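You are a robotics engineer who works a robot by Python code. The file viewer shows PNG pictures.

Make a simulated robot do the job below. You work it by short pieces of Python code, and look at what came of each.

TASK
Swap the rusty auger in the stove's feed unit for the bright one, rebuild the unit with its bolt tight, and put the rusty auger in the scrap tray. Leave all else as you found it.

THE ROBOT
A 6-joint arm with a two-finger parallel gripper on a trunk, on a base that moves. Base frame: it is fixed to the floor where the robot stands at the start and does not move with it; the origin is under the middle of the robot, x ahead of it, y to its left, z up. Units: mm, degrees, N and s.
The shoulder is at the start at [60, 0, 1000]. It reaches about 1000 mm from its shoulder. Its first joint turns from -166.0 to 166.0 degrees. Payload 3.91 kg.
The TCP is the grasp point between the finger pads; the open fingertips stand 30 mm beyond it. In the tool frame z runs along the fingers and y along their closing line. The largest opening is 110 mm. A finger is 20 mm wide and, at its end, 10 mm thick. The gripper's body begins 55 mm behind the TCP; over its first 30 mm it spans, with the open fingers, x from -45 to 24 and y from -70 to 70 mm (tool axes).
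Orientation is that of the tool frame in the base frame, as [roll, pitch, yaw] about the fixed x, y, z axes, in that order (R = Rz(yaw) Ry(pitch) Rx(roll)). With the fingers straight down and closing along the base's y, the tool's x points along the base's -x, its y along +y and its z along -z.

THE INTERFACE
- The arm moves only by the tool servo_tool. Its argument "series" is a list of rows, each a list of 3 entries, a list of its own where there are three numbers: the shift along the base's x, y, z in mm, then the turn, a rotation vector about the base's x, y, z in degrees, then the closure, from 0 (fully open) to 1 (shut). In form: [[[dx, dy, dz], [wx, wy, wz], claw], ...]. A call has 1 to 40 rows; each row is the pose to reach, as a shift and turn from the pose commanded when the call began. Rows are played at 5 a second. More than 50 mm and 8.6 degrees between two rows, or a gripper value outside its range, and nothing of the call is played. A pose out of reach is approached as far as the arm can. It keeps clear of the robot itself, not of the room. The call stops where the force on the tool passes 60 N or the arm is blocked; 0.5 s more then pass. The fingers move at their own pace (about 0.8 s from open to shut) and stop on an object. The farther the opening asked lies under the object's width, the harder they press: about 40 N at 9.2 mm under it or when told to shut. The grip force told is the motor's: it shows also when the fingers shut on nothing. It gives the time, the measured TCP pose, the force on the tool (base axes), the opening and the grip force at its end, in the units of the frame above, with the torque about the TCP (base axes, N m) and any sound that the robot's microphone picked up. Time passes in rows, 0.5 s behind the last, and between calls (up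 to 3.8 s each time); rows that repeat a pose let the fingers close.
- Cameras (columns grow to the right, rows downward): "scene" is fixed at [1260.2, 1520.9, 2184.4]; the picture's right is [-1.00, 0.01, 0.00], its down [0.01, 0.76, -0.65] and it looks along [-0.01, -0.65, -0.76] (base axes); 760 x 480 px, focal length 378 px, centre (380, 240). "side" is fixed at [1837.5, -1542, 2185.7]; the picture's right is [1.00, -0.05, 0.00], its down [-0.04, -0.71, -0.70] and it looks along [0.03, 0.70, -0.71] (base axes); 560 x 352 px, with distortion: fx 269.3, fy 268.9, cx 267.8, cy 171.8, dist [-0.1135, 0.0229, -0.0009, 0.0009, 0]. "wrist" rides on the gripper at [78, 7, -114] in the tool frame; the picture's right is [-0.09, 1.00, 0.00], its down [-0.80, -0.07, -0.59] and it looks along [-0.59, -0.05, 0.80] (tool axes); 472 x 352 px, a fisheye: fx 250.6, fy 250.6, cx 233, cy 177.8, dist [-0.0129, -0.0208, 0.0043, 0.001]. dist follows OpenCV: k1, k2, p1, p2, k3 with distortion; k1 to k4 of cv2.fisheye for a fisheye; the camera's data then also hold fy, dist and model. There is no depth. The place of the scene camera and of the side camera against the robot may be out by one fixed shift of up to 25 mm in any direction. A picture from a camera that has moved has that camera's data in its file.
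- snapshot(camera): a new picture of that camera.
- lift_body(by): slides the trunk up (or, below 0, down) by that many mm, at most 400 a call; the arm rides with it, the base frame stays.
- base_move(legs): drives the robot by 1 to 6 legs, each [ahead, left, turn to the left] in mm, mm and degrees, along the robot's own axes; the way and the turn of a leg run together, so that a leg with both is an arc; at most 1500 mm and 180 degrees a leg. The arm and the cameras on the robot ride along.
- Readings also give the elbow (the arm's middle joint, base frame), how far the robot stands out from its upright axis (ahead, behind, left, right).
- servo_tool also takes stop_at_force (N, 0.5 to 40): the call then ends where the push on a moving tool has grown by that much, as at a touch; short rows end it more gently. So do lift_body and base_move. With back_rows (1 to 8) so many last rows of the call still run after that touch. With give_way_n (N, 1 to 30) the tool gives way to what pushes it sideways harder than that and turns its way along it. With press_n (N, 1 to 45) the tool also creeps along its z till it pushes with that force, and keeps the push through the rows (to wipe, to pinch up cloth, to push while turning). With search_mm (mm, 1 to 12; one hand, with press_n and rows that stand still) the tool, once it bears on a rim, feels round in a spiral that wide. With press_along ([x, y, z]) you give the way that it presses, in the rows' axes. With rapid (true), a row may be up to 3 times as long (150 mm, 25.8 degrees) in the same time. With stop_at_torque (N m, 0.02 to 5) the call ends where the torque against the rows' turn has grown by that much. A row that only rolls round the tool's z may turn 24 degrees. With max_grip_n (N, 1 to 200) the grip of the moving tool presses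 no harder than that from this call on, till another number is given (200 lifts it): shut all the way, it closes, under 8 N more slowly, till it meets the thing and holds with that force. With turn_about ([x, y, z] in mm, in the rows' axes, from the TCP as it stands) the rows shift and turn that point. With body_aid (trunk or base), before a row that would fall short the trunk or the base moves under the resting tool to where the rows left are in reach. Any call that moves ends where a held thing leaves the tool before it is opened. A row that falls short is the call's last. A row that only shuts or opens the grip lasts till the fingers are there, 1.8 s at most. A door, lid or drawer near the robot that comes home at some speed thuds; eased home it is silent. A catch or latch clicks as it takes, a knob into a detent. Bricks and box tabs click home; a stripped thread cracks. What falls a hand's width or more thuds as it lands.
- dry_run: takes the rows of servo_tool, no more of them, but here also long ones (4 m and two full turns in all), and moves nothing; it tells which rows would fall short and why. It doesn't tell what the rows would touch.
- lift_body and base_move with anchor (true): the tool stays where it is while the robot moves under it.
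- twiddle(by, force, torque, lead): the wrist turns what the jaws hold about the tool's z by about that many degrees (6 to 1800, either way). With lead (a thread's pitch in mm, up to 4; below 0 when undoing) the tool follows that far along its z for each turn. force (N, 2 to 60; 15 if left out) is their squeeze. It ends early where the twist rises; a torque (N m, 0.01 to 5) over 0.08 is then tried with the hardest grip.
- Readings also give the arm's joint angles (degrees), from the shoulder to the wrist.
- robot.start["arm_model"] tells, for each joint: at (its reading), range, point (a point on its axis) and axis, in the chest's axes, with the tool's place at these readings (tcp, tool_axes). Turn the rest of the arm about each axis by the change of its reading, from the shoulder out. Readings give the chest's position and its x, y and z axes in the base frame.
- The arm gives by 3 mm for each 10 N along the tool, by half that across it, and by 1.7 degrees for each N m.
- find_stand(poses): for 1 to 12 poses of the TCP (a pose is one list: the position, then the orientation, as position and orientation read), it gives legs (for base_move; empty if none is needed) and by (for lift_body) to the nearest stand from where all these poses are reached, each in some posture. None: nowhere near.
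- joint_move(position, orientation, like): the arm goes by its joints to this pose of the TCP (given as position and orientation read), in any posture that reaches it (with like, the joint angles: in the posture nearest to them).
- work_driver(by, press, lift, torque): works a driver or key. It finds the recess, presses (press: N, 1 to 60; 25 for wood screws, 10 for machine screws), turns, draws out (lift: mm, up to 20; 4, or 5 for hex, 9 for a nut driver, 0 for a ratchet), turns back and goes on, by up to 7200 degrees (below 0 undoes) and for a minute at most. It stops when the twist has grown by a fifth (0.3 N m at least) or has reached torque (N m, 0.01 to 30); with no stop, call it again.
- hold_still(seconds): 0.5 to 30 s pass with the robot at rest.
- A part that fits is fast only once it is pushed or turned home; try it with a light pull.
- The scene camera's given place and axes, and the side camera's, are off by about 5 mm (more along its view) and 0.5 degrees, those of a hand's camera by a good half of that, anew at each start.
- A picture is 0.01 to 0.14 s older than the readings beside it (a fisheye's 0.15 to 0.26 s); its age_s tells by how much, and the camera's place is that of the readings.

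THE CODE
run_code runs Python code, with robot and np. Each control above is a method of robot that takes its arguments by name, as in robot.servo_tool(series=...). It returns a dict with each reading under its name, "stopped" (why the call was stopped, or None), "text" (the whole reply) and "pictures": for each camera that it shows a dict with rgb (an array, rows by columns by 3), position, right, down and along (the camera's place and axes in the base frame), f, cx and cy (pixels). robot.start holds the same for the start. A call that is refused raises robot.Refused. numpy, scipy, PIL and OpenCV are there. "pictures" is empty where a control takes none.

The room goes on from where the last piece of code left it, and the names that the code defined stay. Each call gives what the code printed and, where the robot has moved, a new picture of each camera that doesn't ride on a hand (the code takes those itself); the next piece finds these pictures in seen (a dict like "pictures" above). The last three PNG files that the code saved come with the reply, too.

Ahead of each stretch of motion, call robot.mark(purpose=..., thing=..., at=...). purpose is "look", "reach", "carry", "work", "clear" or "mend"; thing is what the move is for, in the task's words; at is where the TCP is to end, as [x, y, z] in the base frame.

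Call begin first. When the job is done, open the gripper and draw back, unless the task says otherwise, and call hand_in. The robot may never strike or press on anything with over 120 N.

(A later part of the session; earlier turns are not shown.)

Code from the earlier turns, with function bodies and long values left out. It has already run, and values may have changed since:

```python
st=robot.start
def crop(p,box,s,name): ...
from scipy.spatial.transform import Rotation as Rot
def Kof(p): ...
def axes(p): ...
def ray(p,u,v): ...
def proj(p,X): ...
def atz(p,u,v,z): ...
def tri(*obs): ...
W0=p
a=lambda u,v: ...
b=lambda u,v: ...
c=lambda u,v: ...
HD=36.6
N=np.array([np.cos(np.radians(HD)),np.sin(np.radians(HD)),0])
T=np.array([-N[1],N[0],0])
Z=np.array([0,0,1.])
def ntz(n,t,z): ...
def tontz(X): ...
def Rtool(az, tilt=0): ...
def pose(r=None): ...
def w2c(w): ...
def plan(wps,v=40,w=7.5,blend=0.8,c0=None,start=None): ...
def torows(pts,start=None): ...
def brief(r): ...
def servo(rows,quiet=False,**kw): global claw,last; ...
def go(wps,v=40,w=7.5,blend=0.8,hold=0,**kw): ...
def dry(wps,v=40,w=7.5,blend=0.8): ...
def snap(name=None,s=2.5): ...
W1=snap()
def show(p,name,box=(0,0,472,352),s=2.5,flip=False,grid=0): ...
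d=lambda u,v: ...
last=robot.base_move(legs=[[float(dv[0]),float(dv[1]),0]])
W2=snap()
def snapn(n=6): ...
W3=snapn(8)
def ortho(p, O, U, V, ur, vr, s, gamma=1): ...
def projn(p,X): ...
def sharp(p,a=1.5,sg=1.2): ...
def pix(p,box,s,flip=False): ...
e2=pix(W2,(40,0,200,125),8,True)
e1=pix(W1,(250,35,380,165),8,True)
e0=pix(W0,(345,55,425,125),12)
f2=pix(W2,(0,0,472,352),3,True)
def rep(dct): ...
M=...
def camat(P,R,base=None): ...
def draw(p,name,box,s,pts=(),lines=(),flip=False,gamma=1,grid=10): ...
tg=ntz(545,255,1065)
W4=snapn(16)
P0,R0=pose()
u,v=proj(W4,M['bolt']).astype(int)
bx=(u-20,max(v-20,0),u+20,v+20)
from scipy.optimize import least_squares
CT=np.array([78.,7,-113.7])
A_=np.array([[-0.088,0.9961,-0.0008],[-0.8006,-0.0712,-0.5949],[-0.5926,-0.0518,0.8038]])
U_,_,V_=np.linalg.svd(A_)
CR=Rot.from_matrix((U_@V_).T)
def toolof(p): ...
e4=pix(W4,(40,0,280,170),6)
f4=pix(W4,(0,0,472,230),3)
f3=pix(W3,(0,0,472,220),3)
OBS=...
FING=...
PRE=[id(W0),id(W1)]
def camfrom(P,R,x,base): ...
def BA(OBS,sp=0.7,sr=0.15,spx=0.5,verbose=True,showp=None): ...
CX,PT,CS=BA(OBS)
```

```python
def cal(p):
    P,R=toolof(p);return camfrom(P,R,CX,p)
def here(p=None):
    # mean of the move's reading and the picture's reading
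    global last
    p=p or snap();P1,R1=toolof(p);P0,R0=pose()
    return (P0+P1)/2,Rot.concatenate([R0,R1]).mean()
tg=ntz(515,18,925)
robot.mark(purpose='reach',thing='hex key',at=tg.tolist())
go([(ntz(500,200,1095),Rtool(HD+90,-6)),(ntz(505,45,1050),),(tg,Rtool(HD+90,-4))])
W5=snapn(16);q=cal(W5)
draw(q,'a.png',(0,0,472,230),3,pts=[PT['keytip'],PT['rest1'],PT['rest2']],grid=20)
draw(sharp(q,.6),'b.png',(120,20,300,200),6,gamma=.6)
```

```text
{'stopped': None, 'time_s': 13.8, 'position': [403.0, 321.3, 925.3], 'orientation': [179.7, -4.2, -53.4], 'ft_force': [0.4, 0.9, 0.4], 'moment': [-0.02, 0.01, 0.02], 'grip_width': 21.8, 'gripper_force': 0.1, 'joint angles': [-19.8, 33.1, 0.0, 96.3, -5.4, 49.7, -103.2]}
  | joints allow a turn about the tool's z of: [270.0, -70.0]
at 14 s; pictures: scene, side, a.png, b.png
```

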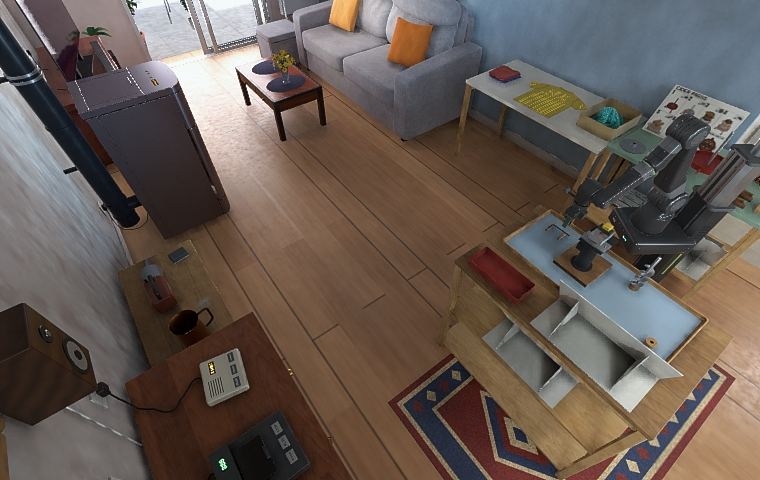

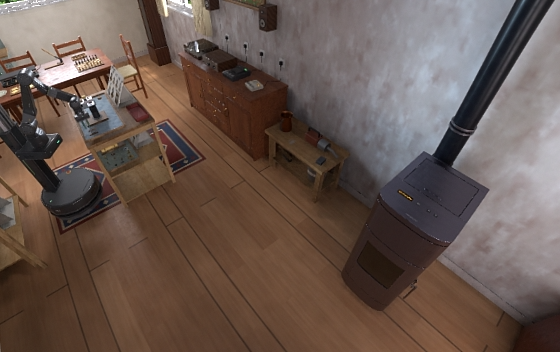

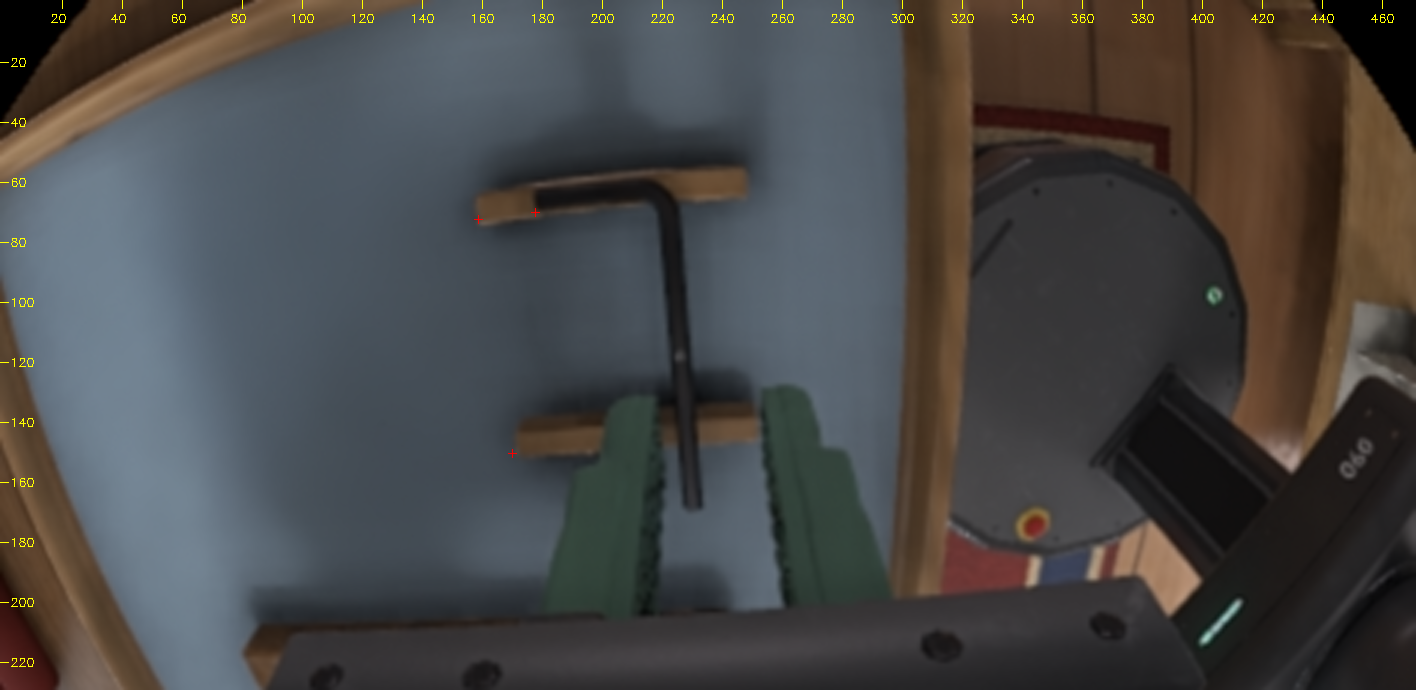

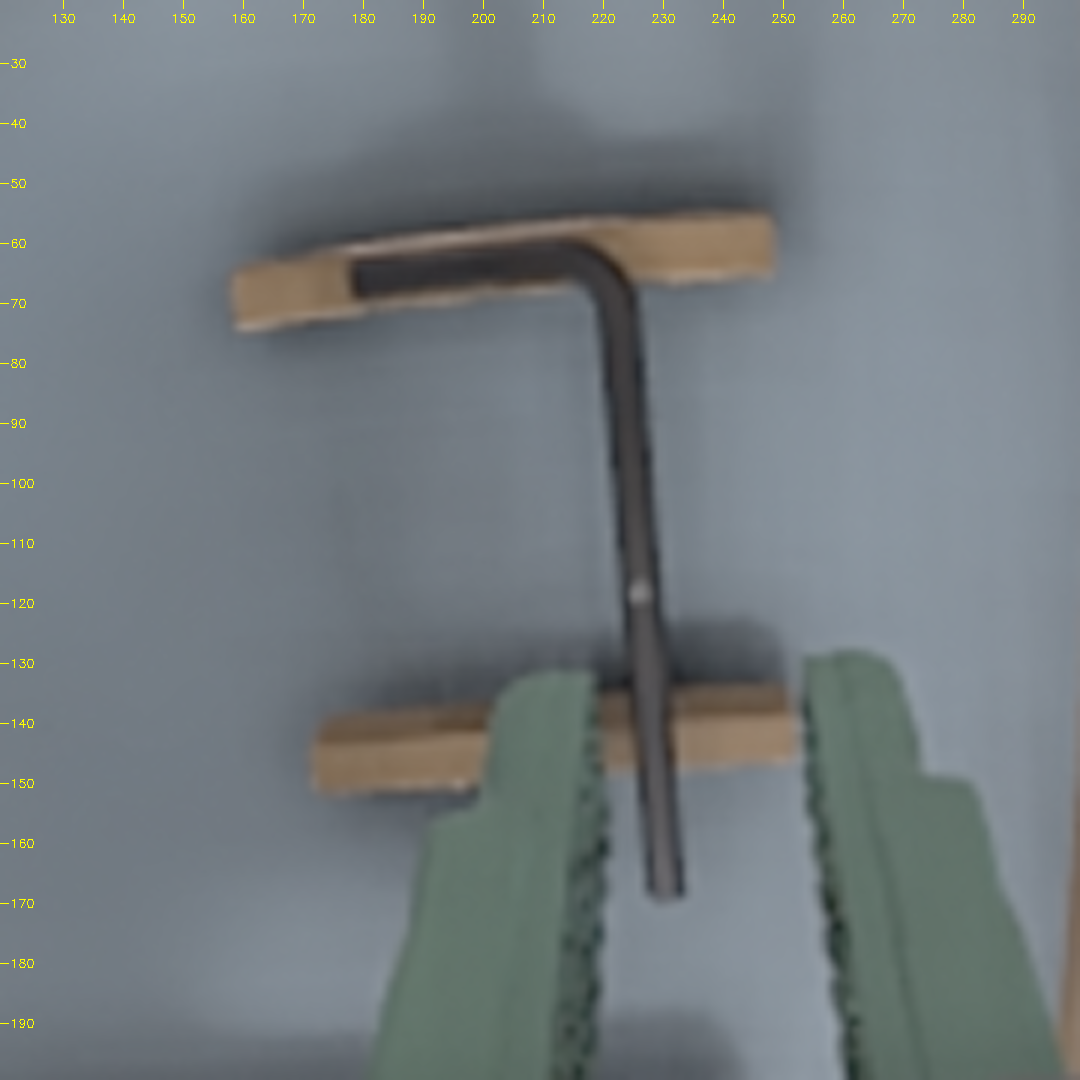

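```python
e5=pix(W5,(120,20,300,200),6);f5=pix(W5,(0,0,472,230),3)
OBS['rest1']=[e0(394,735),d(493,43),e5(233,301)]
OBS['rest2']=[e0(694,530),d(619,53),e5(313,771)]
OBS['keytip']=[e0(372,672),d(491,19),e5(353,278)]
OBS['keyend']=[e0(707,215),e5(666,899)]
OBS['rest1f']=[e0(228,388),e5(775,245)]
OBS['rest2f']=[e0(550,172),e5(795,738)]
OBS['baseFR']=[c(838,112),f5(245,657)]
CX,PT,CS=BA(OBS,showp=['rest1','rest2','keytip','keyend','rest1f','rest2f','baseFR','baseFL','baseBR','bolt','holder'])
q=CS[id(W5)]
for zz in(856,858):
    print([tontz(atz(q,*e5(x,y)[1:],zz)) for x,y in[(353,278),(560,260),(620,330),(666,899)]])
for zz in(844,846,848):print(tontz(atz(q,*e5(740,684)[1:],zz)))
print(tontz(atz(q,*e5(740,716)[1:],854)))
draw(sharp(q,.8),'a.png',(170,50,240,100),16,gamma=.5)
draw(sharp(q,.8),'b.png',(205,110,255,175),15,gamma=.5)
for v in(90,100,110,155,162):print(v,W5['f32'][v,216:240].mean(1).round().astype(int))
```

```text
cam [ 1.55 -4.96 -3.91  0.45  0.75  0.38] sd [0.77 0.57 0.96 0.16 0.18 0.14] base [-6.39 -2.55 -0.99] fing -0.49046068471852466 cost 257.0976445492861 86
[[-0.49 -1.31  1.42 -0.32 -0.16 -0.57]
 [ 0.2   0.83  0.01 -0.07  0.01  0.16]
 [ 1.6  -0.47 -1.28  0.08 -0.02  0.04]
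 [-0.23 -0.85 -0.78  0.07 -0.14 -0.17]
 [-0.21  0.44 -0.06  0.1   0.07  0.04]
 [-0.37  1.41  0.77 -6.11  0.3   0.16]]
bolt     [ 553.77  186.03 1035.57] [0.3, 0.4, 0.2]
holder   [737.03 566.49 857.43] [0.1, 0.2]
baseFL   [518.56 271.57 855.27] [0.0, 0.0]
baseBR   [698.05  95.56 861.32] [0.5, 0.4]
rest1    [568.37 -41.14 849.93] [0.3, 0.4, 0.1]
rest2    [567.26  26.2  855.54] [0.8, 1.7, 0.7]
keytip   [550.8  -41.48 856.37] [0.3, 0.7, 0.2]
keyend   [519.26  50.53 858.99] [0.7, 0.2]
rest1f   [496.06 -39.41 852.69] [0.1, 0.0]
rest2f   [498.68  29.55 854.76] [0.0, 0.0]
baseFR   [ 3.08e+09  3.19e+09 -4.85e+09] [1.6, 27.7]
[array([550.95, -41.38, 856.  ]), array([524.22, -40.04, 856.  ]), array([517.49, -29.87, 856.  ]), array([519.21,  51.69, 856.  ])]
[array([550.67, -41.37, 858.  ]), array([524.2 , -40.05, 858.  ]), array([517.55, -29.99, 858.  ]), array([519.25,  50.76, 858.  ])]
[504.93  24.07 844.  ]
[505.1   23.45 846.  ]
[505.27  22.83 848.  ]
[506.15  25.68 854.  ]
90 [77 77 77 76 63 40 23 23 25 24 24 34 56 72 77 78 79 80 81 82 85 87 89 90]
100 [79 78 78 79 77 60 39 27 27 28 27 23 35 64 76 79 80 81 81 83 85 87 89 91]
110 [78 76 76 77 79 76 52 27 27 32 34 31 28 43 68 80 82 81 82 83 84 86 88 89]
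155 [48 48 46 41 38 49 67 77 78 75 55 39 39 44 43 35 38 59 72 77 78 80 81 82]
162 [39 34 31 27 31 49 70 80 81 81 73 50 35 48 51 44 37 46 72 84 85 86 88 88]
at 14 s; pictures: a.png, b.png
```

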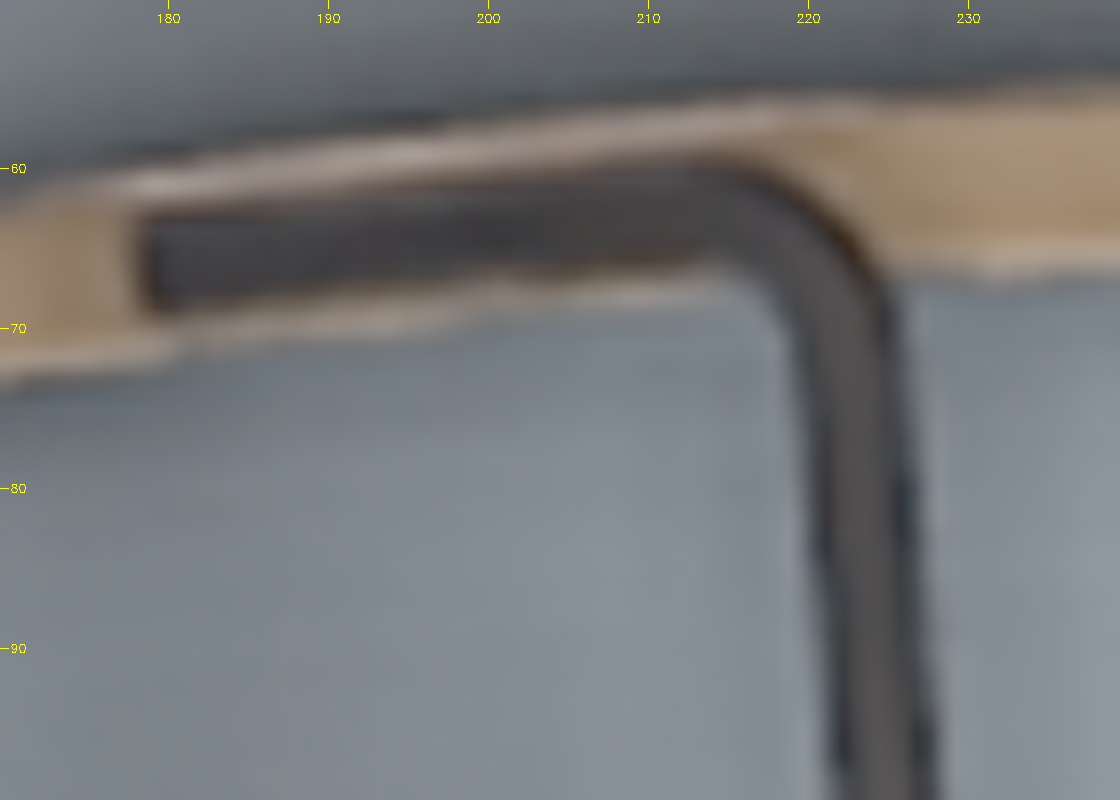

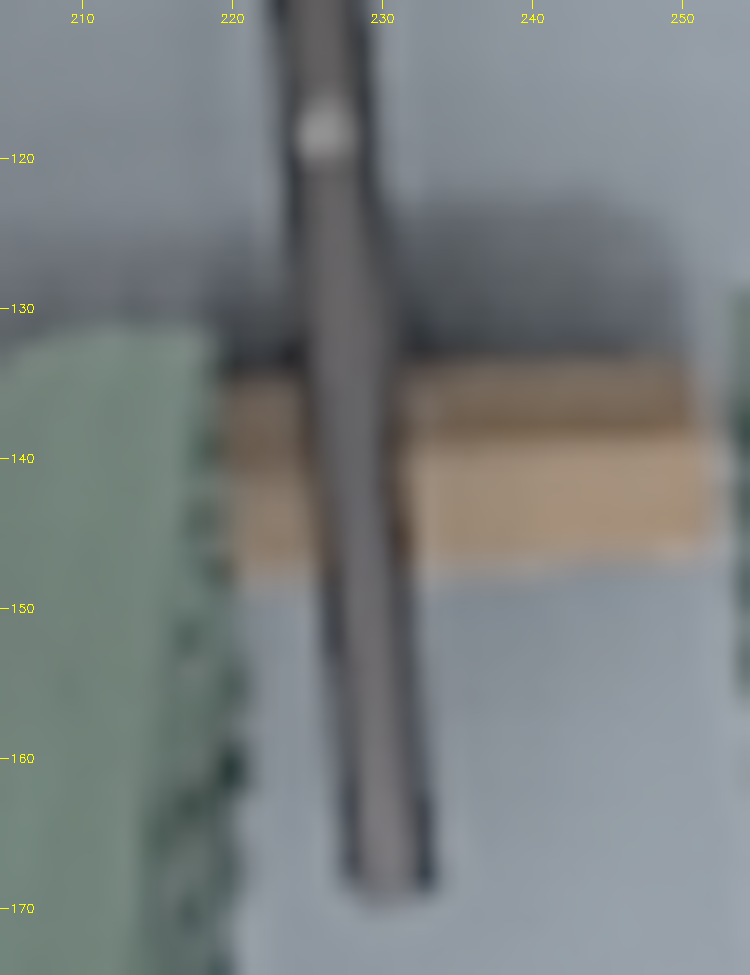

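```python
del OBS['baseFR'];OBS['baseBR']=[d(701,246),f5(245,657)]
CX,PT,CS=BA(OBS,showp=['rest1','rest2','keytip','keyend','rest1f','rest2f','baseFR','baseFL','baseBR','bolt','holder'])
q=CS[id(W5)]
for zz in(856,859):
    print([tontz(atz(q,*e5(x,y)[1:],zz)) for x,y in[(353,278),(560,260),(620,330),(666,899)]])
for zz in(842,844,846,848):print(tontz(atz(q,*e5(740,684)[1:],zz)))
print(tontz(atz(q,*e5(740,716)[1:],855)),tontz(atz(q,*e5(740,765)[1:],855)))
print(tontz(q['position']),np.linalg.norm(atz(q,220.6,90,858)-atz(q,227.7,90,858)))
```

```text
cam [ 1.69 -2.91 -3.92  0.3   0.13  0.13] sd [0.72 0.52 0.94 0.16 0.16 0.13] base [-2.91  1.43 -0.26] fing -0.511126856855392 cost 31.278699990352436 85
[[-0.22 -1.53  1.18 -0.11 -0.1  -0.1 ]
 [-0.2   0.04 -0.45 -0.03  0.06 -0.05]
 [ 0.26  0.61 -0.84 -0.19  0.09  0.1 ]
 [-0.12  0.29 -0.04  0.02  0.01 -0.01]
 [ 0.09  0.18  0.16  0.04 -0.04  0.02]
 [ 0.18 -0.04  0.13  0.03 -0.05 -0.03]]
bolt     [ 552.76  187.89 1041.03] [0.1, 0.4, 0.2]
holder   [734.56 561.54 862.22] [0.0, 0.1]
baseFL   [519.86 271.25 863.05] [0.1, 0.1]
baseBR   [702.62 102.11 862.52] [0.0, 0.0]
rest1    [573.28 -35.83 848.79] [0.3, 0.1, 0.1]
rest2    [574.48  34.25 850.71] [0.4, 0.3, 0.2]
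keytip   [554.81 -36.61 856.14] [0.3, 0.1, 0.2]
keyend   [524.16  58.74 854.84] [0.0, 0.0]
rest1f   [501.19 -34.19 850.38] [0.2, 0.1]
rest2f   [503.38  35.96 851.08] [0.1, 0.1]
[array([554.85, -36.73, 856.  ]), array([528.38, -35.38, 856.  ]), array([521.86, -25.38, 856.  ]), array([524.08,  58.09, 856.  ])]
[array([554.18, -36.97, 859.  ]), array([528.12, -35.64, 859.  ]), array([521.7, -25.8, 859. ]), array([523.89,  56.37, 859.  ])]
[510.57  30.65 842.  ]
[510.59  29.84 844.  ]
[510.6   29.04 846.  ]
[510.61  28.23 848.  ]
[511.01  30.23 855.  ] [511.58  37.78 855.  ]
[ 511.76  -52.51 1048.57] 5.420676224499771
at 14 s; pictures: none, as the robot has not moved
```

```python
AM=st['arm_model'];JJ=[0,1,3,4,5,6]
def fk(qd,r=None,dz=0):
    r=r or last
    P=np.array(AM['tcp'],float);R=Rot.from_matrix(np.array(AM['tool_axes']).T)
    for j in reversed(JJ):
        ax=np.array(AM['axis'][j]);ax=ax/np.linalg.norm(ax);D=Rot.from_rotvec(ax*np.radians(qd[j]-AM['at'][j]));o=np.array(AM['point'][j])
        P=o+D.apply(P-o);R=D*R
    C=Rot.from_matrix(np.array(r['chest axes']).T)
    return np.array(r['chest position'])+C.apply(P)+[0,0,dz],C*R
def ik(P,R,q0,dz=0):
    def f(x):
        qq=np.zeros(7);qq[JJ]=x;p,r=fk(qq,dz=dz);return np.r_[p-P,200*(r*R.inv()).as_rotvec()]
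    s=least_squares(f,np.array(q0,float)[JJ]);qq=np.zeros(7);qq[JJ]=s.x;return qq,np.linalg.norm(s.fun)
def joints(pts,q0=None,dz=0,every=2):
    qq=np.array(last['joint angles'] if q0 is None else q0,float)
    for i,(P,R,_) in enumerate(pts):
        qq,e=ik(P,R,qq,dz)
        if i%every==0 or i==len(pts)-1: print(i,tontz(P).round(),qq[JJ].round(),round(e,1))
    return qq
print(fk(last['joint angles'])[0],last['position'],last['chest position'])
def Rkey(Ld,Sd,al=30):
    # tool frame when the key's long arm points along Ld and its short leg along Sd
    A=np.cross(Ld,Sd);z=A*np.cos(np.radians(al))+Sd*np.sin(np.radians(al));x=-Ld
    return Rot.from_matrix(np.array([x,np.cross(z,x),z]).T)
def dirn(a): return N*np.cos(np.radians(a))+T*np.sin(np.radians(a))
KA=-1.5;Rg=Rkey(dirn(90+KA),dirn(KA));kp=ntz(522.8,10,854.5);Pg=kp-Rg.apply([0,0,23.5])
print(tontz(Pg),[tontz(v) for v in Rg.as_matrix().T])
TIP=Rg.inv().apply(ntz(555,-36.4,854.5)-Pg);print(TIP)
B=ntz(552.8,188,1044)
def atbolt(phi,h=0,off=np.zeros(3)):
    R=Rkey(dirn(phi-90),-Z);return B+off+h*Z-R.apply(TIP),R
for dz in(0,):
    qg,_=ik(Pg,Rg,last['joint angles'],dz)
    pts=plan([(Pg+60*Z,),(ntz(470,90,1110),atbolt(-10)[1]),atbolt(-31,15),atbolt(30)],start=(Pg,Rg))
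    qe=joints(pts,qg,dz)
    joints(plan([atbolt(-30),atbolt(-91)],start=atbolt(30)),qe,dz)
```

```text
[395.03 328.42 923.83] [403.0, 321.3, 925.3] [-104.4, 243.9, 1003.7]
[511.05  10.31 874.85] [array([-0.03, -1.  ,  0.  ]), array([-0.87,  0.02, -0.5 ]), array([ 0.5 , -0.01, -0.87])]
[ 45.54 -28.93  40.2 ]
0 [511.  10. 888.] [  -8.   33.  104.   41.   21. -153.] 0.0
2 [510.  13. 939.] [ -10.   26.  104.   29.   25. -143.] 0.0
4 [506.  19. 954.] [ -13.   23.  107.   18.   21. -144.] 0.0
6 [503.  26. 969.] [ -17.   20.  111.    5.   17. -143.] 0.0
8 [500.  33. 984.] [ -19.   18.  116.  -13.   12. -138.] 0.0
10 [496.  39. 999.] [ -18.   16.  122.  -44.    7. -122.] 0.0
12 [ 493.   46. 1014.] [ -9.  13. 126. -99.  -0. -88.] 2.9
14 [ 489.   53. 1028.] [  -9.   10.  127. -106.   -0.  -96.] 8.8
16 [ 486.   60. 1043.] [ -11.    7.  127.  -97.   -0. -117.] 14.4
18 [ 482.   66. 1058.] [ -16.    4.  127.  -60.   -0. -165.] 17.8
20 [ 479.   73. 1073.] [ -21.    2.  123.   -6.   -0. -230.] 14.3
22 [ 475.   80. 1088.] [ -23.   -1.  123.   -0.   -0. -250.] 6.7
24 [ 472.   87. 1102.] [ -20.   -2.  129.  -37.   -7. -229.] 0.0
26 [ 484.  114. 1108.] [ -20.   -4.  129.  -76.   -1. -193.] 18.2
28 [ 511.  154. 1104.] [ -31.    2.  128. -113.   20. -144.] 0.0
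30 [ 524.  154. 1100.] [ -18.    1.  118. -195.   -0.  -76.] 13.1
32 [ 535.  149. 1097.] [ -27.    3.  111. -311.   11.   38.] 0.0
34 [ 546.  144. 1093.] [ -14.    8.  105. -291.   34.    5.] 0.0
36 [ 556.  139. 1090.] [  -9.   13.   99. -291.   50.   -5.] 0.0
37 [ 558.  138. 1089.] [  -8.   15.   98. -291.   53.   -6.] 0.0
0 [ 556.  139. 1089.] [  -9.   13.   99. -291.   50.   -5.] 0.0
2 [ 546.  144. 1089.] [ -14.    8.  105. -290.   34.    4.] 0.0
4 [ 534.  149. 1089.] [ -26.    3.  111. -305.   11.   31.] 0.0
6 [ 523.  154. 1089.] [ -19.    2.  116. -217.   -1.  -53.] 10.4
8 [ 513.  160. 1089.] [ -34.    2.  111. -247.  -26.  -10.] 0.0
10 [ 511.  171. 1089.] [ -44.    6.  107. -249.  -47.    4.] 0.0
12 [ 510.  184. 1089.] [ -50.   12.  101. -246.  -65.   13.] 0.0
14 [ 509.  196. 1089.] [ -52.   18.   94. -241.  -79.   19.] 0.0
16 [ 508.  207. 1089.] [ -52.   23.   88. -236.  -91.   25.] 0.0
17 [ 508.  209. 1089.] [ -52.   24.   87. -236.  -93.   26.] 0.0
at 14 s; pictures: none, as the robot has not moved
```

```python
for dz in(-200,-300,-380):
    print('dz',dz)
    q0,_=ik(*pose(),last['joint angles'],dz)
    qg=joints(plan([(Pg,Rg)]),q0,dz,every=9)
    pts=plan([(Pg+60*Z,),(ntz(510,70,1100),atbolt(-10)[1]),atbolt(-31,15),atbolt(30)],start=(Pg,Rg))
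    qe=joints(pts,qg,dz,every=4)
    joints(plan([atbolt(-30),atbolt(-91)],start=atbolt(30)),qe,dz,every=6)
print(np.degrees((atbolt(-10)[1]*Rg.inv()).magnitude()),[tontz(v) for v in atbolt(0)[1].as_matrix().T])
```

```text
dz -200
0 [515.  17. 922.] [ -18.   20.   79.   -3.   79. -108.] 0.0
5 [511.  10. 875.] [  -9.   13.   95.   18.   46. -125.] 0.0
0 [511.  10. 888.] [  -9.   13.   94.   18.   48. -124.] 0.0
4 [511.  17. 953.] [ -13.    8.   90.    8.   53. -132.] 0.0
8 [511.  27. 981.] [ -19.    4.   92.   -3.   50. -149.] 0.0
12 [ 511.   37. 1009.] [ -22.    0.   95.  -12.   44. -169.] 0.0
16 [ 510.   47. 1037.] [ -24.   -3.   97.  -15.   38. -194.] 0.0
20 [ 510.   57. 1065.] [ -23.   -6.   97.  -10.   34. -227.] 0.0
24 [ 510.   67. 1093.] [ -20.   -7.   92.    6.   36. -270.] 0.0
28 [ 513.  153. 1103.] [ -46.   -9.  100.  -47.   45. -212.] 0.0
32 [ 535.  149. 1097.] [ -31.   -8.   92.    7.   36. -277.] 0.0
36 [ 556.  139. 1090.] [ -12.    3.   78.   50.   64. -331.] 0.0
37 [ 558.  138. 1089.] [ -11.    4.   77.   52.   67. -333.] 0.0
0 [ 556.  139. 1089.] [ -12.    3.   78.   50.   64. -331.] 0.0
6 [ 523.  154. 1089.] [ -41.   -9.  101.  -31.   34. -232.] 0.0
12 [ 510.  184. 1089.] [ -60.    3.   95.  -60.   80. -177.] 0.0
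17 [ 508.  209. 1089.] [ -62.   16.   80.  -55.  109. -161.] 0.0
dz -300
0 [515.  17. 922.] [ -17.   18.   65.   -2.   94. -109.] 0.0
5 [511.  10. 875.] [  -9.    9.   84.   15.   61. -120.] 0.0
0 [511.  10. 888.] [  -9.    8.   83.   15.   63. -119.] 0.0
4 [511.  17. 953.] [ -13.    6.   76.    7.   69. -130.] 0.0
8 [511.  27. 981.] [ -18.    3.   77.   -3.   66. -150.] 0.0
12 [ 511.   37. 1009.] [ -22.   -0.   79.   -9.   60. -173.] 0.0
16 [ 510.   47. 1037.] [ -24.   -3.   81.  -12.   55. -199.] 0.0
20 [ 510.   57. 1065.] [ -23.   -6.   80.   -7.   50. -231.] 0.0
24 [ 510.   67. 1093.] [ -20.   -6.   76.    5.   51. -269.] 0.0
28 [ 513.  153. 1103.] [ -47.   -8.   82.  -39.   58. -225.] 0.0
32 [ 535.  149. 1097.] [ -31.   -7.   76.    6.   51. -275.] 0.0
36 [ 556.  139. 1090.] [ -12.    3.   63.   46.   74. -318.] 0.0
37 [ 558.  138. 1089.] [ -11.    4.   62.   48.   76. -321.] 0.0
0 [ 556.  139. 1089.] [ -12.    3.   63.   46.   73. -318.] 0.0
6 [ 523.  154. 1089.] [ -42.   -8.   83.  -23.   50. -243.] 0.0
12 [ 510.  184. 1089.] [ -60.    3.   78.  -59.   89. -191.] 0.0
17 [ 508.  209. 1089.] [ -61.   16.   64.  -60.  117. -175.] 0.0
dz -380
0 [515.  17. 922.] [ -17.   19.   51.   -3.  107. -110.] 0.0
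5 [511.  10. 875.] [  -9.    7.   73.   14.   73. -116.] 0.0
0 [511.  10. 888.] [  -9.    7.   71.   14.   75. -116.] 0.0
4 [511.  17. 953.] [ -13.    7.   62.    6.   82. -129.] 0.0
8 [511.  27. 981.] [ -18.    4.   63.   -2.   78. -151.] 0.0
12 [ 511.   37. 1009.] [ -22.    2.   65.   -9.   73. -175.] 0.0
16 [ 510.   47. 1037.] [ -24.   -1.   66.  -10.   67. -202.] 0.0
20 [ 510.   57. 1065.] [ -23.   -3.   65.   -6.   63. -233.] 0.0
24 [ 510.   67. 1093.] [ -20.   -3.   60.    4.   64. -268.] 0.0
28 [ 513.  153. 1103.] [ -48.   -4.   66.  -35.   69. -234.] 0.0
32 [ 535.  149. 1097.] [ -31.   -3.   60.    5.   64. -274.] 0.0
36 [ 556.  139. 1090.] [ -12.    6.   48.   44.   82. -309.] 0.0
37 [ 558.  138. 1089.] [ -11.    7.   47.   46.   84. -311.] 0.0
0 [ 556.  139. 1089.] [ -12.    6.   48.   44.   82. -309.] 0.0
6 [ 523.  154. 1089.] [ -42.   -5.   67.  -20.   62. -249.] 0.0
12 [ 510.  184. 1089.] [ -60.    6.   62.  -59.   95. -202.] 0.0
17 [ 508.  209. 1089.] [ -60.   20.   46.  -67.  122. -190.] 0.0
173.99235086277875 [array([-0.,  1.,  0.]), array([ 0.5 , -0.  ,  0.87]), array([ 0.87,  0.  , -0.5 ])]
at 14 s; pictures: none, as the robot has not moved
```

```python
robot.mark(purpose='reach',thing='hex key',at=Pg.tolist())
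last=robot.lift_body(by=-230,anchor=True);print(last['text'])
pre=Pg-Rg.apply([0,0,16])
go([(pre,Rg,w2c(13))],blend=1)
W6=snapn(10);q=cal(W6);print(tontz(q['P']),tontz(pre))
KEYL=[ntz(555,-36.4,854.5),ntz(521.6,-35.3,854.5),ntz(524.1,58.7,854.5)]
draw(sharp(q,.6),'a.png',(130,20,320,205),6,lines=[KEYL],gamma=.6)
```

```text
time_s: 17.6
position: [402.0, 322.6, 926.5]
orientation: [179.7, -4.2, -53.4]
ft_force: [-0.3, 0.5, -0.3]
moment: [-0.01, 0.0, -0.02]
grip_width: 21.8
gripper_force: 0.1
joint angles: [-19.9, 18.3, 0.0, 75.5, -4.1, 85.2, -106.2]
elbow: [39.4, 274.2, 1196.0]
trunk travel left (down, up): [-185.0, 355.0]
robot x, y, heading: [-104.2, 242.3, 0.0]
stands out: [566.0, 280.0, 280.0, 280.0]
chest position: [-104.4, 243.4, 777.3]
chest axes: [[1.0, 0.0007, -0.0007], [-0.0007, 1.0, -0.0004], [0.0007, 0.0004, 1.0]]
{'stopped': None, 'time_s': 19.9, 'position': [398.5, 307.3, 887.7], 'orientation': [-149.8, 0.1, -54.9], 'ft_force': [-0.1, -0.4, -0.1], 'moment': [0.0, 0.02, -0.01], 'grip_width': 13.1, 'gripper_force': 0.1, 'joint angles': [-10.6, 8.9, 0.0, 93.6, 15.6, 50.6, -121.4]}
  | joints allow a turn about the tool's z of: [290.0, -50.0]
[503.86   8.14 887.76] [503.06  10.52 888.71]
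at 20 s; pictures: scene, side, a.png
```

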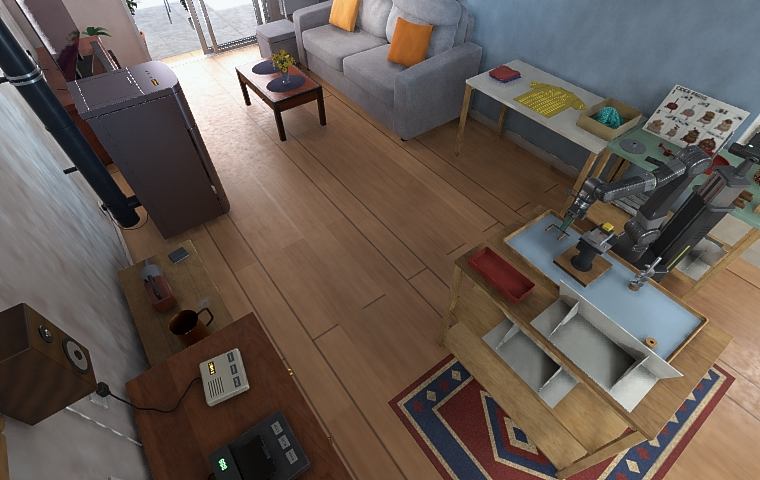

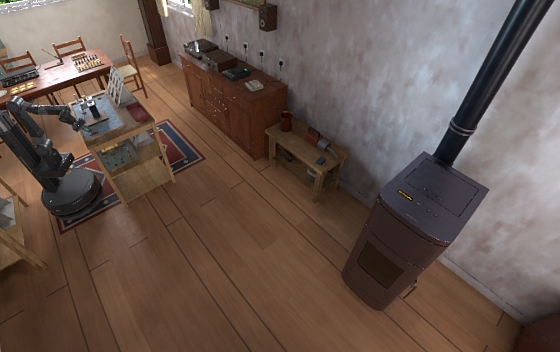

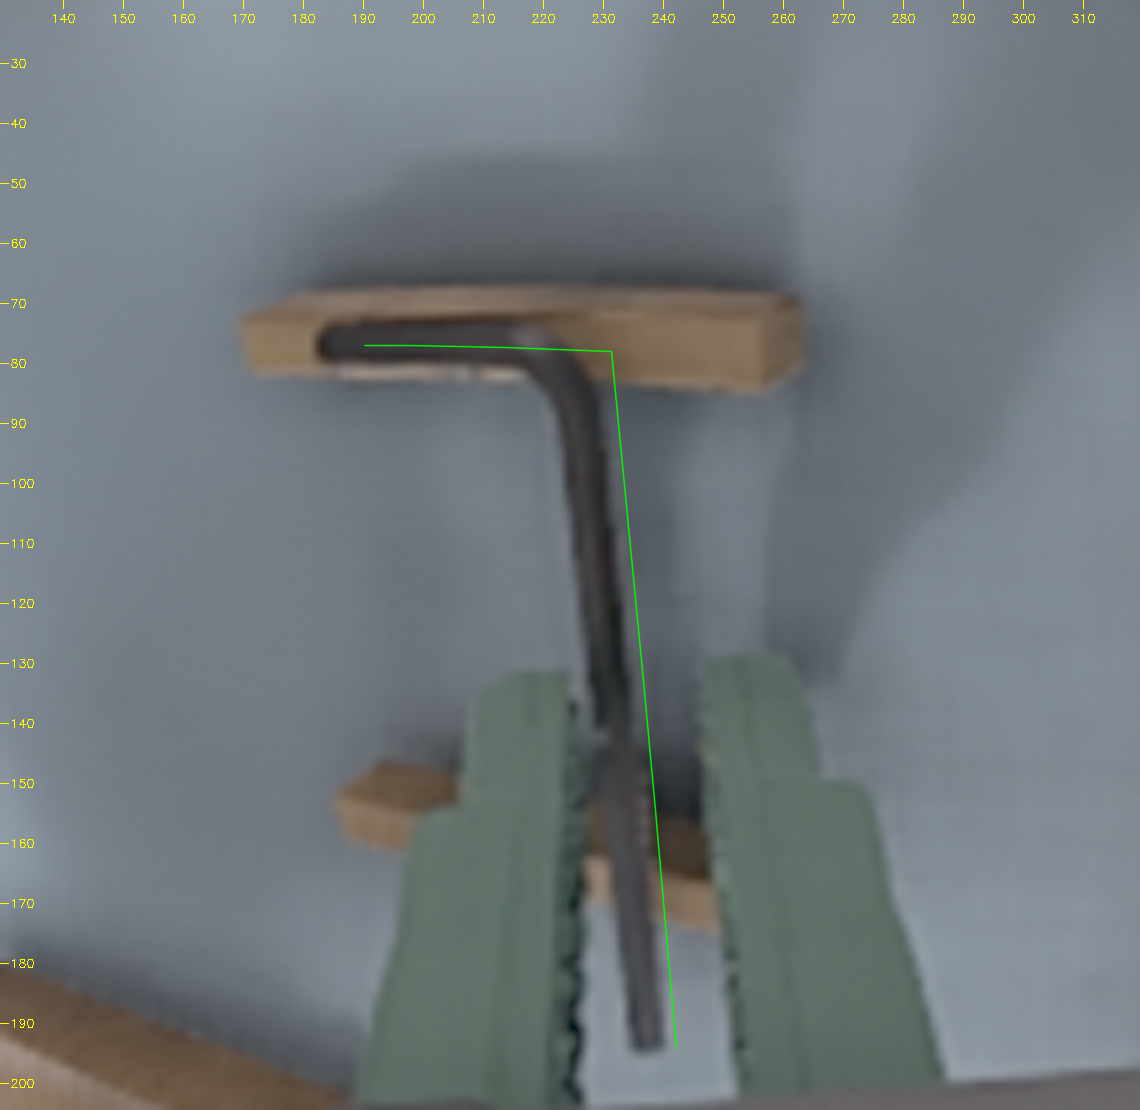

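```python
e6=pix(W6,(130,20,320,205),6)
OBS['keytip'].append(e6(322,344));OBS['keyend'].append(e6(647,1049));OBS['rest1'].append(e6(244,346));OBS['rest1f'].append(e6(760,353));OBS['rest2'].append(e6(338,817))
OBS['r1a']=[e5(773,213),e6(757,314)];OBS['r1b']=[e5(777,277),e6(763,394)]
OBS['r2bot']=[e5(325,714),e6(380,758)];OBS['r2top']=[e5(310,745),e6(335,793)]
FING+= [((10,6.55,30),(246.6,128.7)),((10,-6.55,30),(224.3,131.3))]
for sp in(.7,2):
    CX,PT,CS=BA(OBS,sp=sp,sr=.2,showp=['rest1','rest2','keytip','keyend','rest1f','rest2f','r1a','r1b','r2bot','r2top','baseFL','baseBR','bolt','holder'])
    q=CS[id(W6)]
    print({n:q['R'].inv().apply(PT[n]-q['P']) for n in('keytip','keyend')},tontz(q['P']))
```

```text
cam [ 2.21 -2.94 -5.02  0.27  0.18 -0.  ] sd [0.68 0.55 0.82 0.17 0.17 0.14] base [ 0.35  0.44 -0.05] fing -0.7641968271496828 cost 35.26610597542059 103
[[-0.09 -0.95  1.2  -0.25 -0.14 -0.06]
 [-0.32 -0.14 -0.23 -0.06  0.06 -0.08]
 [ 0.64  0.28 -1.05 -0.33  0.07  0.17]
 [ 0.42  0.34  0.25  0.06 -0.04  0.03]
 [ 0.08  0.18  0.13  0.06 -0.05  0.04]
 [ 0.32  0.14  0.19  0.12 -0.15 -0.07]
 [-1.34  0.   -0.43 -0.01  0.06 -0.03]]
bolt     [ 553.07  187.03 1041.46] [0.2, 0.3, 0.2]
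holder   [733.02 560.58 862.63] [0.0, 0.0]
baseFL   [519.68 270.15 863.02] [0.3, 0.2]
baseBR   [701.56 100.95 865.64] [0.0, 0.0]
rest1    [572.42 -36.68 855.38] [0.3, 0.1, 0.1, 0.1]
rest2    [573.98  32.41 855.61] [0.3, 0.4, 0.3, 0.2]
keytip   [554.91 -37.51 860.37] [0.3, 0.0, 0.0, 0.1]
keyend   [524.37  56.73 858.94] [0.1, 0.1, 0.0]
rest1f   [502.15 -35.4  856.02] [0.5, 0.1, 0.2]
rest2f   [503.96  34.16 855.11] [0.0, 0.0]
r1a      [502.05 -39.57 856.34] [0.0, 0.0]
r1b      [502.2  -31.18 856.22] [0.1, 0.1]
r2bot    [573.14  27.81 845.53] [0.1, 0.1]
r2top    [573.26  28.1  855.9 ] [0.0, 0.0]
{'keytip': array([ 44.89, -32.62,  50.23]), 'keyend': array([-48.41,  -3.1 ,  34.69])} [502.78   8.94 887.33]
cam [ 2.05 -2.78 -4.08  0.23  0.12  0.07] sd [0.74 0.58 1.01 0.18 0.19 0.17] base [-0.58  1.32 -0.14] fing -0.6196952828853932 cost 26.336141537131887 103
[[ 0.   -2.26  1.99 -0.05 -0.04 -0.05]
 [-0.52 -0.45 -1.32  0.    0.01 -0.08]
 [ 1.07  0.04 -1.37 -0.19  0.01  0.14]
 [ 0.54  0.97  0.4   0.03 -0.    0.02]
 [ 0.24  0.99  0.62  0.05 -0.02  0.01]
 [ 0.5   0.5   0.78  0.06 -0.03  0.02]
 [-2.   -0.03 -1.03 -0.01  0.02 -0.06]]
bolt     [ 553.1   186.74 1040.83] [0.2, 0.3, 0.3]
holder   [737.01 564.06 859.25] [0.1, 0.1]
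baseFL   [520.55 269.96 863.03] [0.3, 0.2]
baseBR   [701.79 101.03 865.11] [0.0, 0.0]
rest1    [573.1  -36.   853.24] [0.3, 0.1, 0.1, 0.1]
rest2    [574.68  33.37 853.73] [0.3, 0.3, 0.2, 0.1]
keytip   [555.51 -36.8  858.23] [0.4, 0.0, 0.0, 0.1]
keyend   [524.93  58.08 856.87] [0.1, 0.0, 0.1]
rest1f   [502.38 -34.6  853.91] [0.3, 0.1, 0.2]
rest2f   [504.36  35.21 853.5 ] [0.1, 0.0]
r1a      [502.29 -38.78 854.16] [0.0, 0.0]
r1b      [502.45 -30.34 854.05] [0.1, 0.0]
r2bot    [573.97  28.94 843.35] [0.1, 0.1]
r2top    [574.11  29.23 853.76] [0.0, 0.0]
{'keytip': array([ 44.48, -32.8 ,  52.17]), 'keyend': array([-49.44,  -3.25,  36.47])} [502.24   9.31 886.73]
at 20 s; pictures: none, as the robot has not moved
```

```python
P,R=pose();z0=[0,0,0]
def tv(*v): return R.apply(v).round(2).tolist()
r=servo([[tv(0,-3.2,2),z0,w2c(13)],[tv(0,-3.3,6),z0,w2c(13)],[tv(0,-3.3,9),z0,w2c(9)],[tv(0,-3.3,10.5),z0,w2c(9)],[tv(0,-3.3,11.5),z0,w2c(9)],[tv(0,-3.3,12.5),z0,w2c(9)],[tv(0,-3.3,13.5),z0,w2c(9)],[tv(0,-3.3,14.5),z0,w2c(9)]],stop_at_force=2.5)
W7=snapn(8);q=cal(W7);print(tontz(q['P']),R.inv().apply(q['P']-cal(W6)['P']))
draw(sharp(q,.6),'a.png',(130,20,320,205),6,lines=[[q['P']+q['R'].apply(v) for v in[(45,-28.5,23+16.5),(45,0,23),(-49,0,23)]]],gamma=.6)
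```

```text
{'stopped': "stopped in row 7: the force on the tool changed by as much as was asked; the commanded pose now lies on the row's line, as far along as the tool got", 'time_s': 21.7, 'position': [404.9, 314.1, 880.7], 'orientation': [-149.9, 0.1, -54.9], 'ft_force': [0.3, 0.5, 0.2], 'moment': [0.02, 0.03, -0.01], 'grip_width': 8.1, 'gripper_force': 0.1, 'joint angles': [-11.3, 10.3, 0.0, 93.5, 15.5, 49.3, -121.0]}
  | joints allow a turn about the tool's z of: [290.0, -50.0] | stopped in row 7: the force on the tool changed by as much as was asked; the commanded pose now lies on the row's line, as far along as the tool got
[512.81   9.11 878.55] [-1.18 -3.08 12.45]
at 22 s; pictures: scene, side, a.png
```

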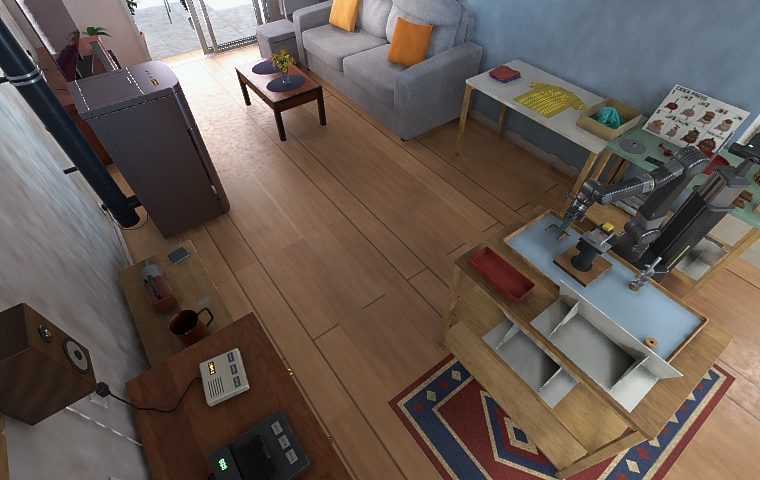

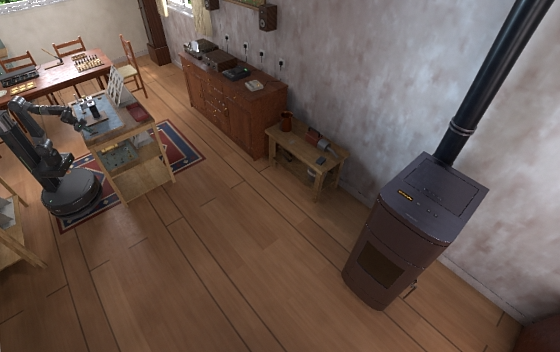

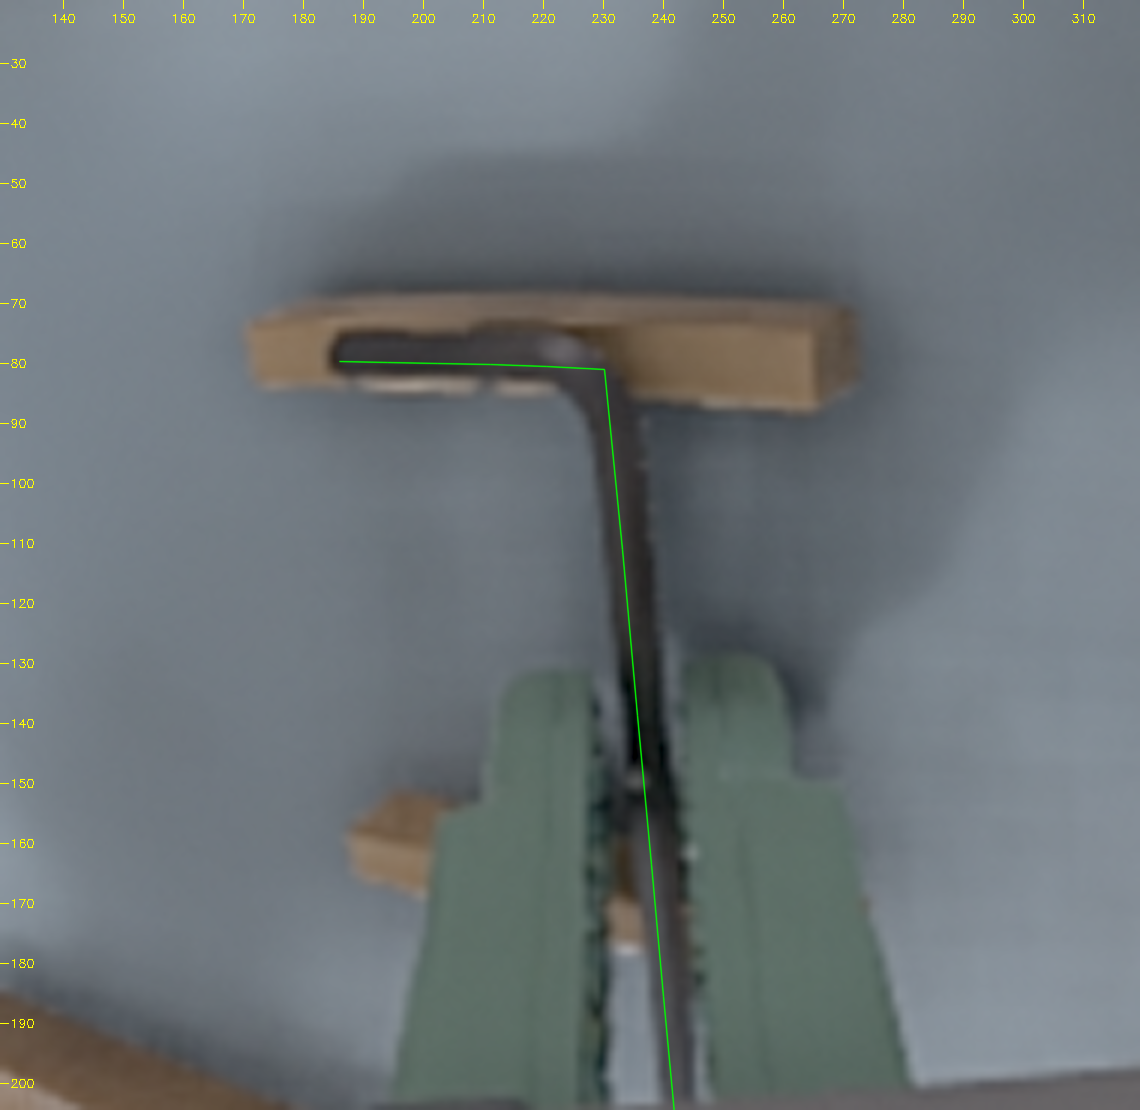

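```python
e7=pix(W7,(130,20,320,205),6)
OBS['keytip'].append(e7(337,355));OBS['rest1'].append(e7(250,355));OBS['rest1f'].append(e7(814,369));OBS['rest2'].append(e7(350,860));OBS['r1a'].append(e7(812,326));OBS['r1b'].append(e7(817,412));OBS['r2bot'].append(e7(397,790));OBS['r2top'].append(e7(346,833))
FING+= [((10,4.05,30),(243.0,128.9)),((10,-4.05,30),(227.8,131.0))]
CX,PT,CS=BA(OBS,sp=1.2,sr=.2,showp=['rest1','rest2','keytip','keyend','r2bot','r2top','bolt','holder'])
q=CS[id(W7)];print({n:q['R'].inv().apply(PT[n]-q['P']) for n in('keytip','keyend')},tontz(q['P']))
P,R=pose()
r=servo([[z0,z0,1],[tv(0,0,.4),z0,1],[tv(0,0,.8),z0,1],[tv(0,0,.8),z0,1]])
KEYPOSE=here();print(tontz(KEYPOSE[0]))
W8=snapn(4)
robot.mark(purpose='carry',thing='hex key',at=atbolt(-31,8)[0].tolist())
P,R=pose();go([(P+45*Z,)],v=25)
W9=snapn(8);q=cal(W9)
KL=[(46,-28.5,23+16.5),(46,0,23),(-49,0,23)]
draw(sharp(q,.6),'a.png',(130,20,320,205),6,lines=[[q['P']+q['R'].apply(v) for v in KL]],gamma=.6)
```

```text
cam [ 2.12 -2.89 -4.7   0.27  0.16  0.01] sd [0.68 0.55 0.87 0.17 0.18 0.15] base [ 0.42  0.71 -0.08] fing -0.7607391751953827 cost 32.30103003870125 123
[[-0.   -1.57  1.7  -0.14 -0.09 -0.06]
 [-0.58 -0.27 -0.68 -0.03  0.02 -0.08]
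 [ 0.99  0.1  -1.3  -0.25  0.04  0.16]
 [ 0.73  0.45  0.5   0.04 -0.03  0.07]
 [ 0.18  0.57  0.36  0.07 -0.04  0.04]
 [ 0.59  0.28  0.44  0.09 -0.09 -0.02]
 [-1.34 -0.19 -0.59  0.    0.05  0.02]
 [-0.64  0.39 -0.28 -0.02 -0.01 -0.13]]
bolt     [ 553.18  186.74 1041.16] [0.2, 0.3, 0.2]
holder   [735.1  562.63 860.6 ] [0.0, 0.0]
rest1    [572.94 -36.65 854.54] [0.3, 0.1, 0.1, 0.1, 0.1]
rest2    [574.22  32.61 855.24] [0.4, 0.3, 0.2, 0.3, 0.4]
keytip   [555.43 -37.43 859.27] [0.4, 0.0, 0.0, 0.2, 0.2]
keyend   [524.69  57.07 858.14] [0.1, 0.1, 0.1]
r2bot    [573.82  28.3  844.1 ] [0.1, 0.3, 0.3]
r2top    [573.66  28.36 855.32] [0.1, 0.2, 0.2]
{'keytip': array([ 45.91, -28.72,  38.72]), 'keyend': array([-47.62,   0.83,  22.77])} [512.53   9.8  878.26]
{'stopped': None, 'time_s': 23.1, 'position': [405.3, 314.2, 880.7], 'orientation': [-149.8, 0.1, -54.9], 'ft_force': [-0.3, -0.7, -0.1], 'moment': [0.0, -0.06, 0.04], 'grip_width': 4.0, 'gripper_force': 40.0, 'joint angles': [-11.3, 10.3, 0.0, 93.5, 15.5, 49.2, -121.0]}
  | joints allow a turn about the tool's z of: [290.0, -50.0]
[512.98   9.8  879.61]
{'stopped': None, 'time_s': 24.2, 'position': [405.9, 313.5, 924.3], 'orientation': [-149.9, 0.1, -54.9], 'ft_force': [0.2, -0.6, -0.6], 'moment': [0.0, 0.04, 0.04], 'grip_width': 4.2, 'gripper_force': 40.1, 'joint angles': [-11.4, 8.0, 0.0, 88.6, 14.1, 56.2, -118.6]}
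  | joints allow a turn about the tool's z of: [290.0, -50.0]
at 24 s; pictures: scene, side, a.png
```

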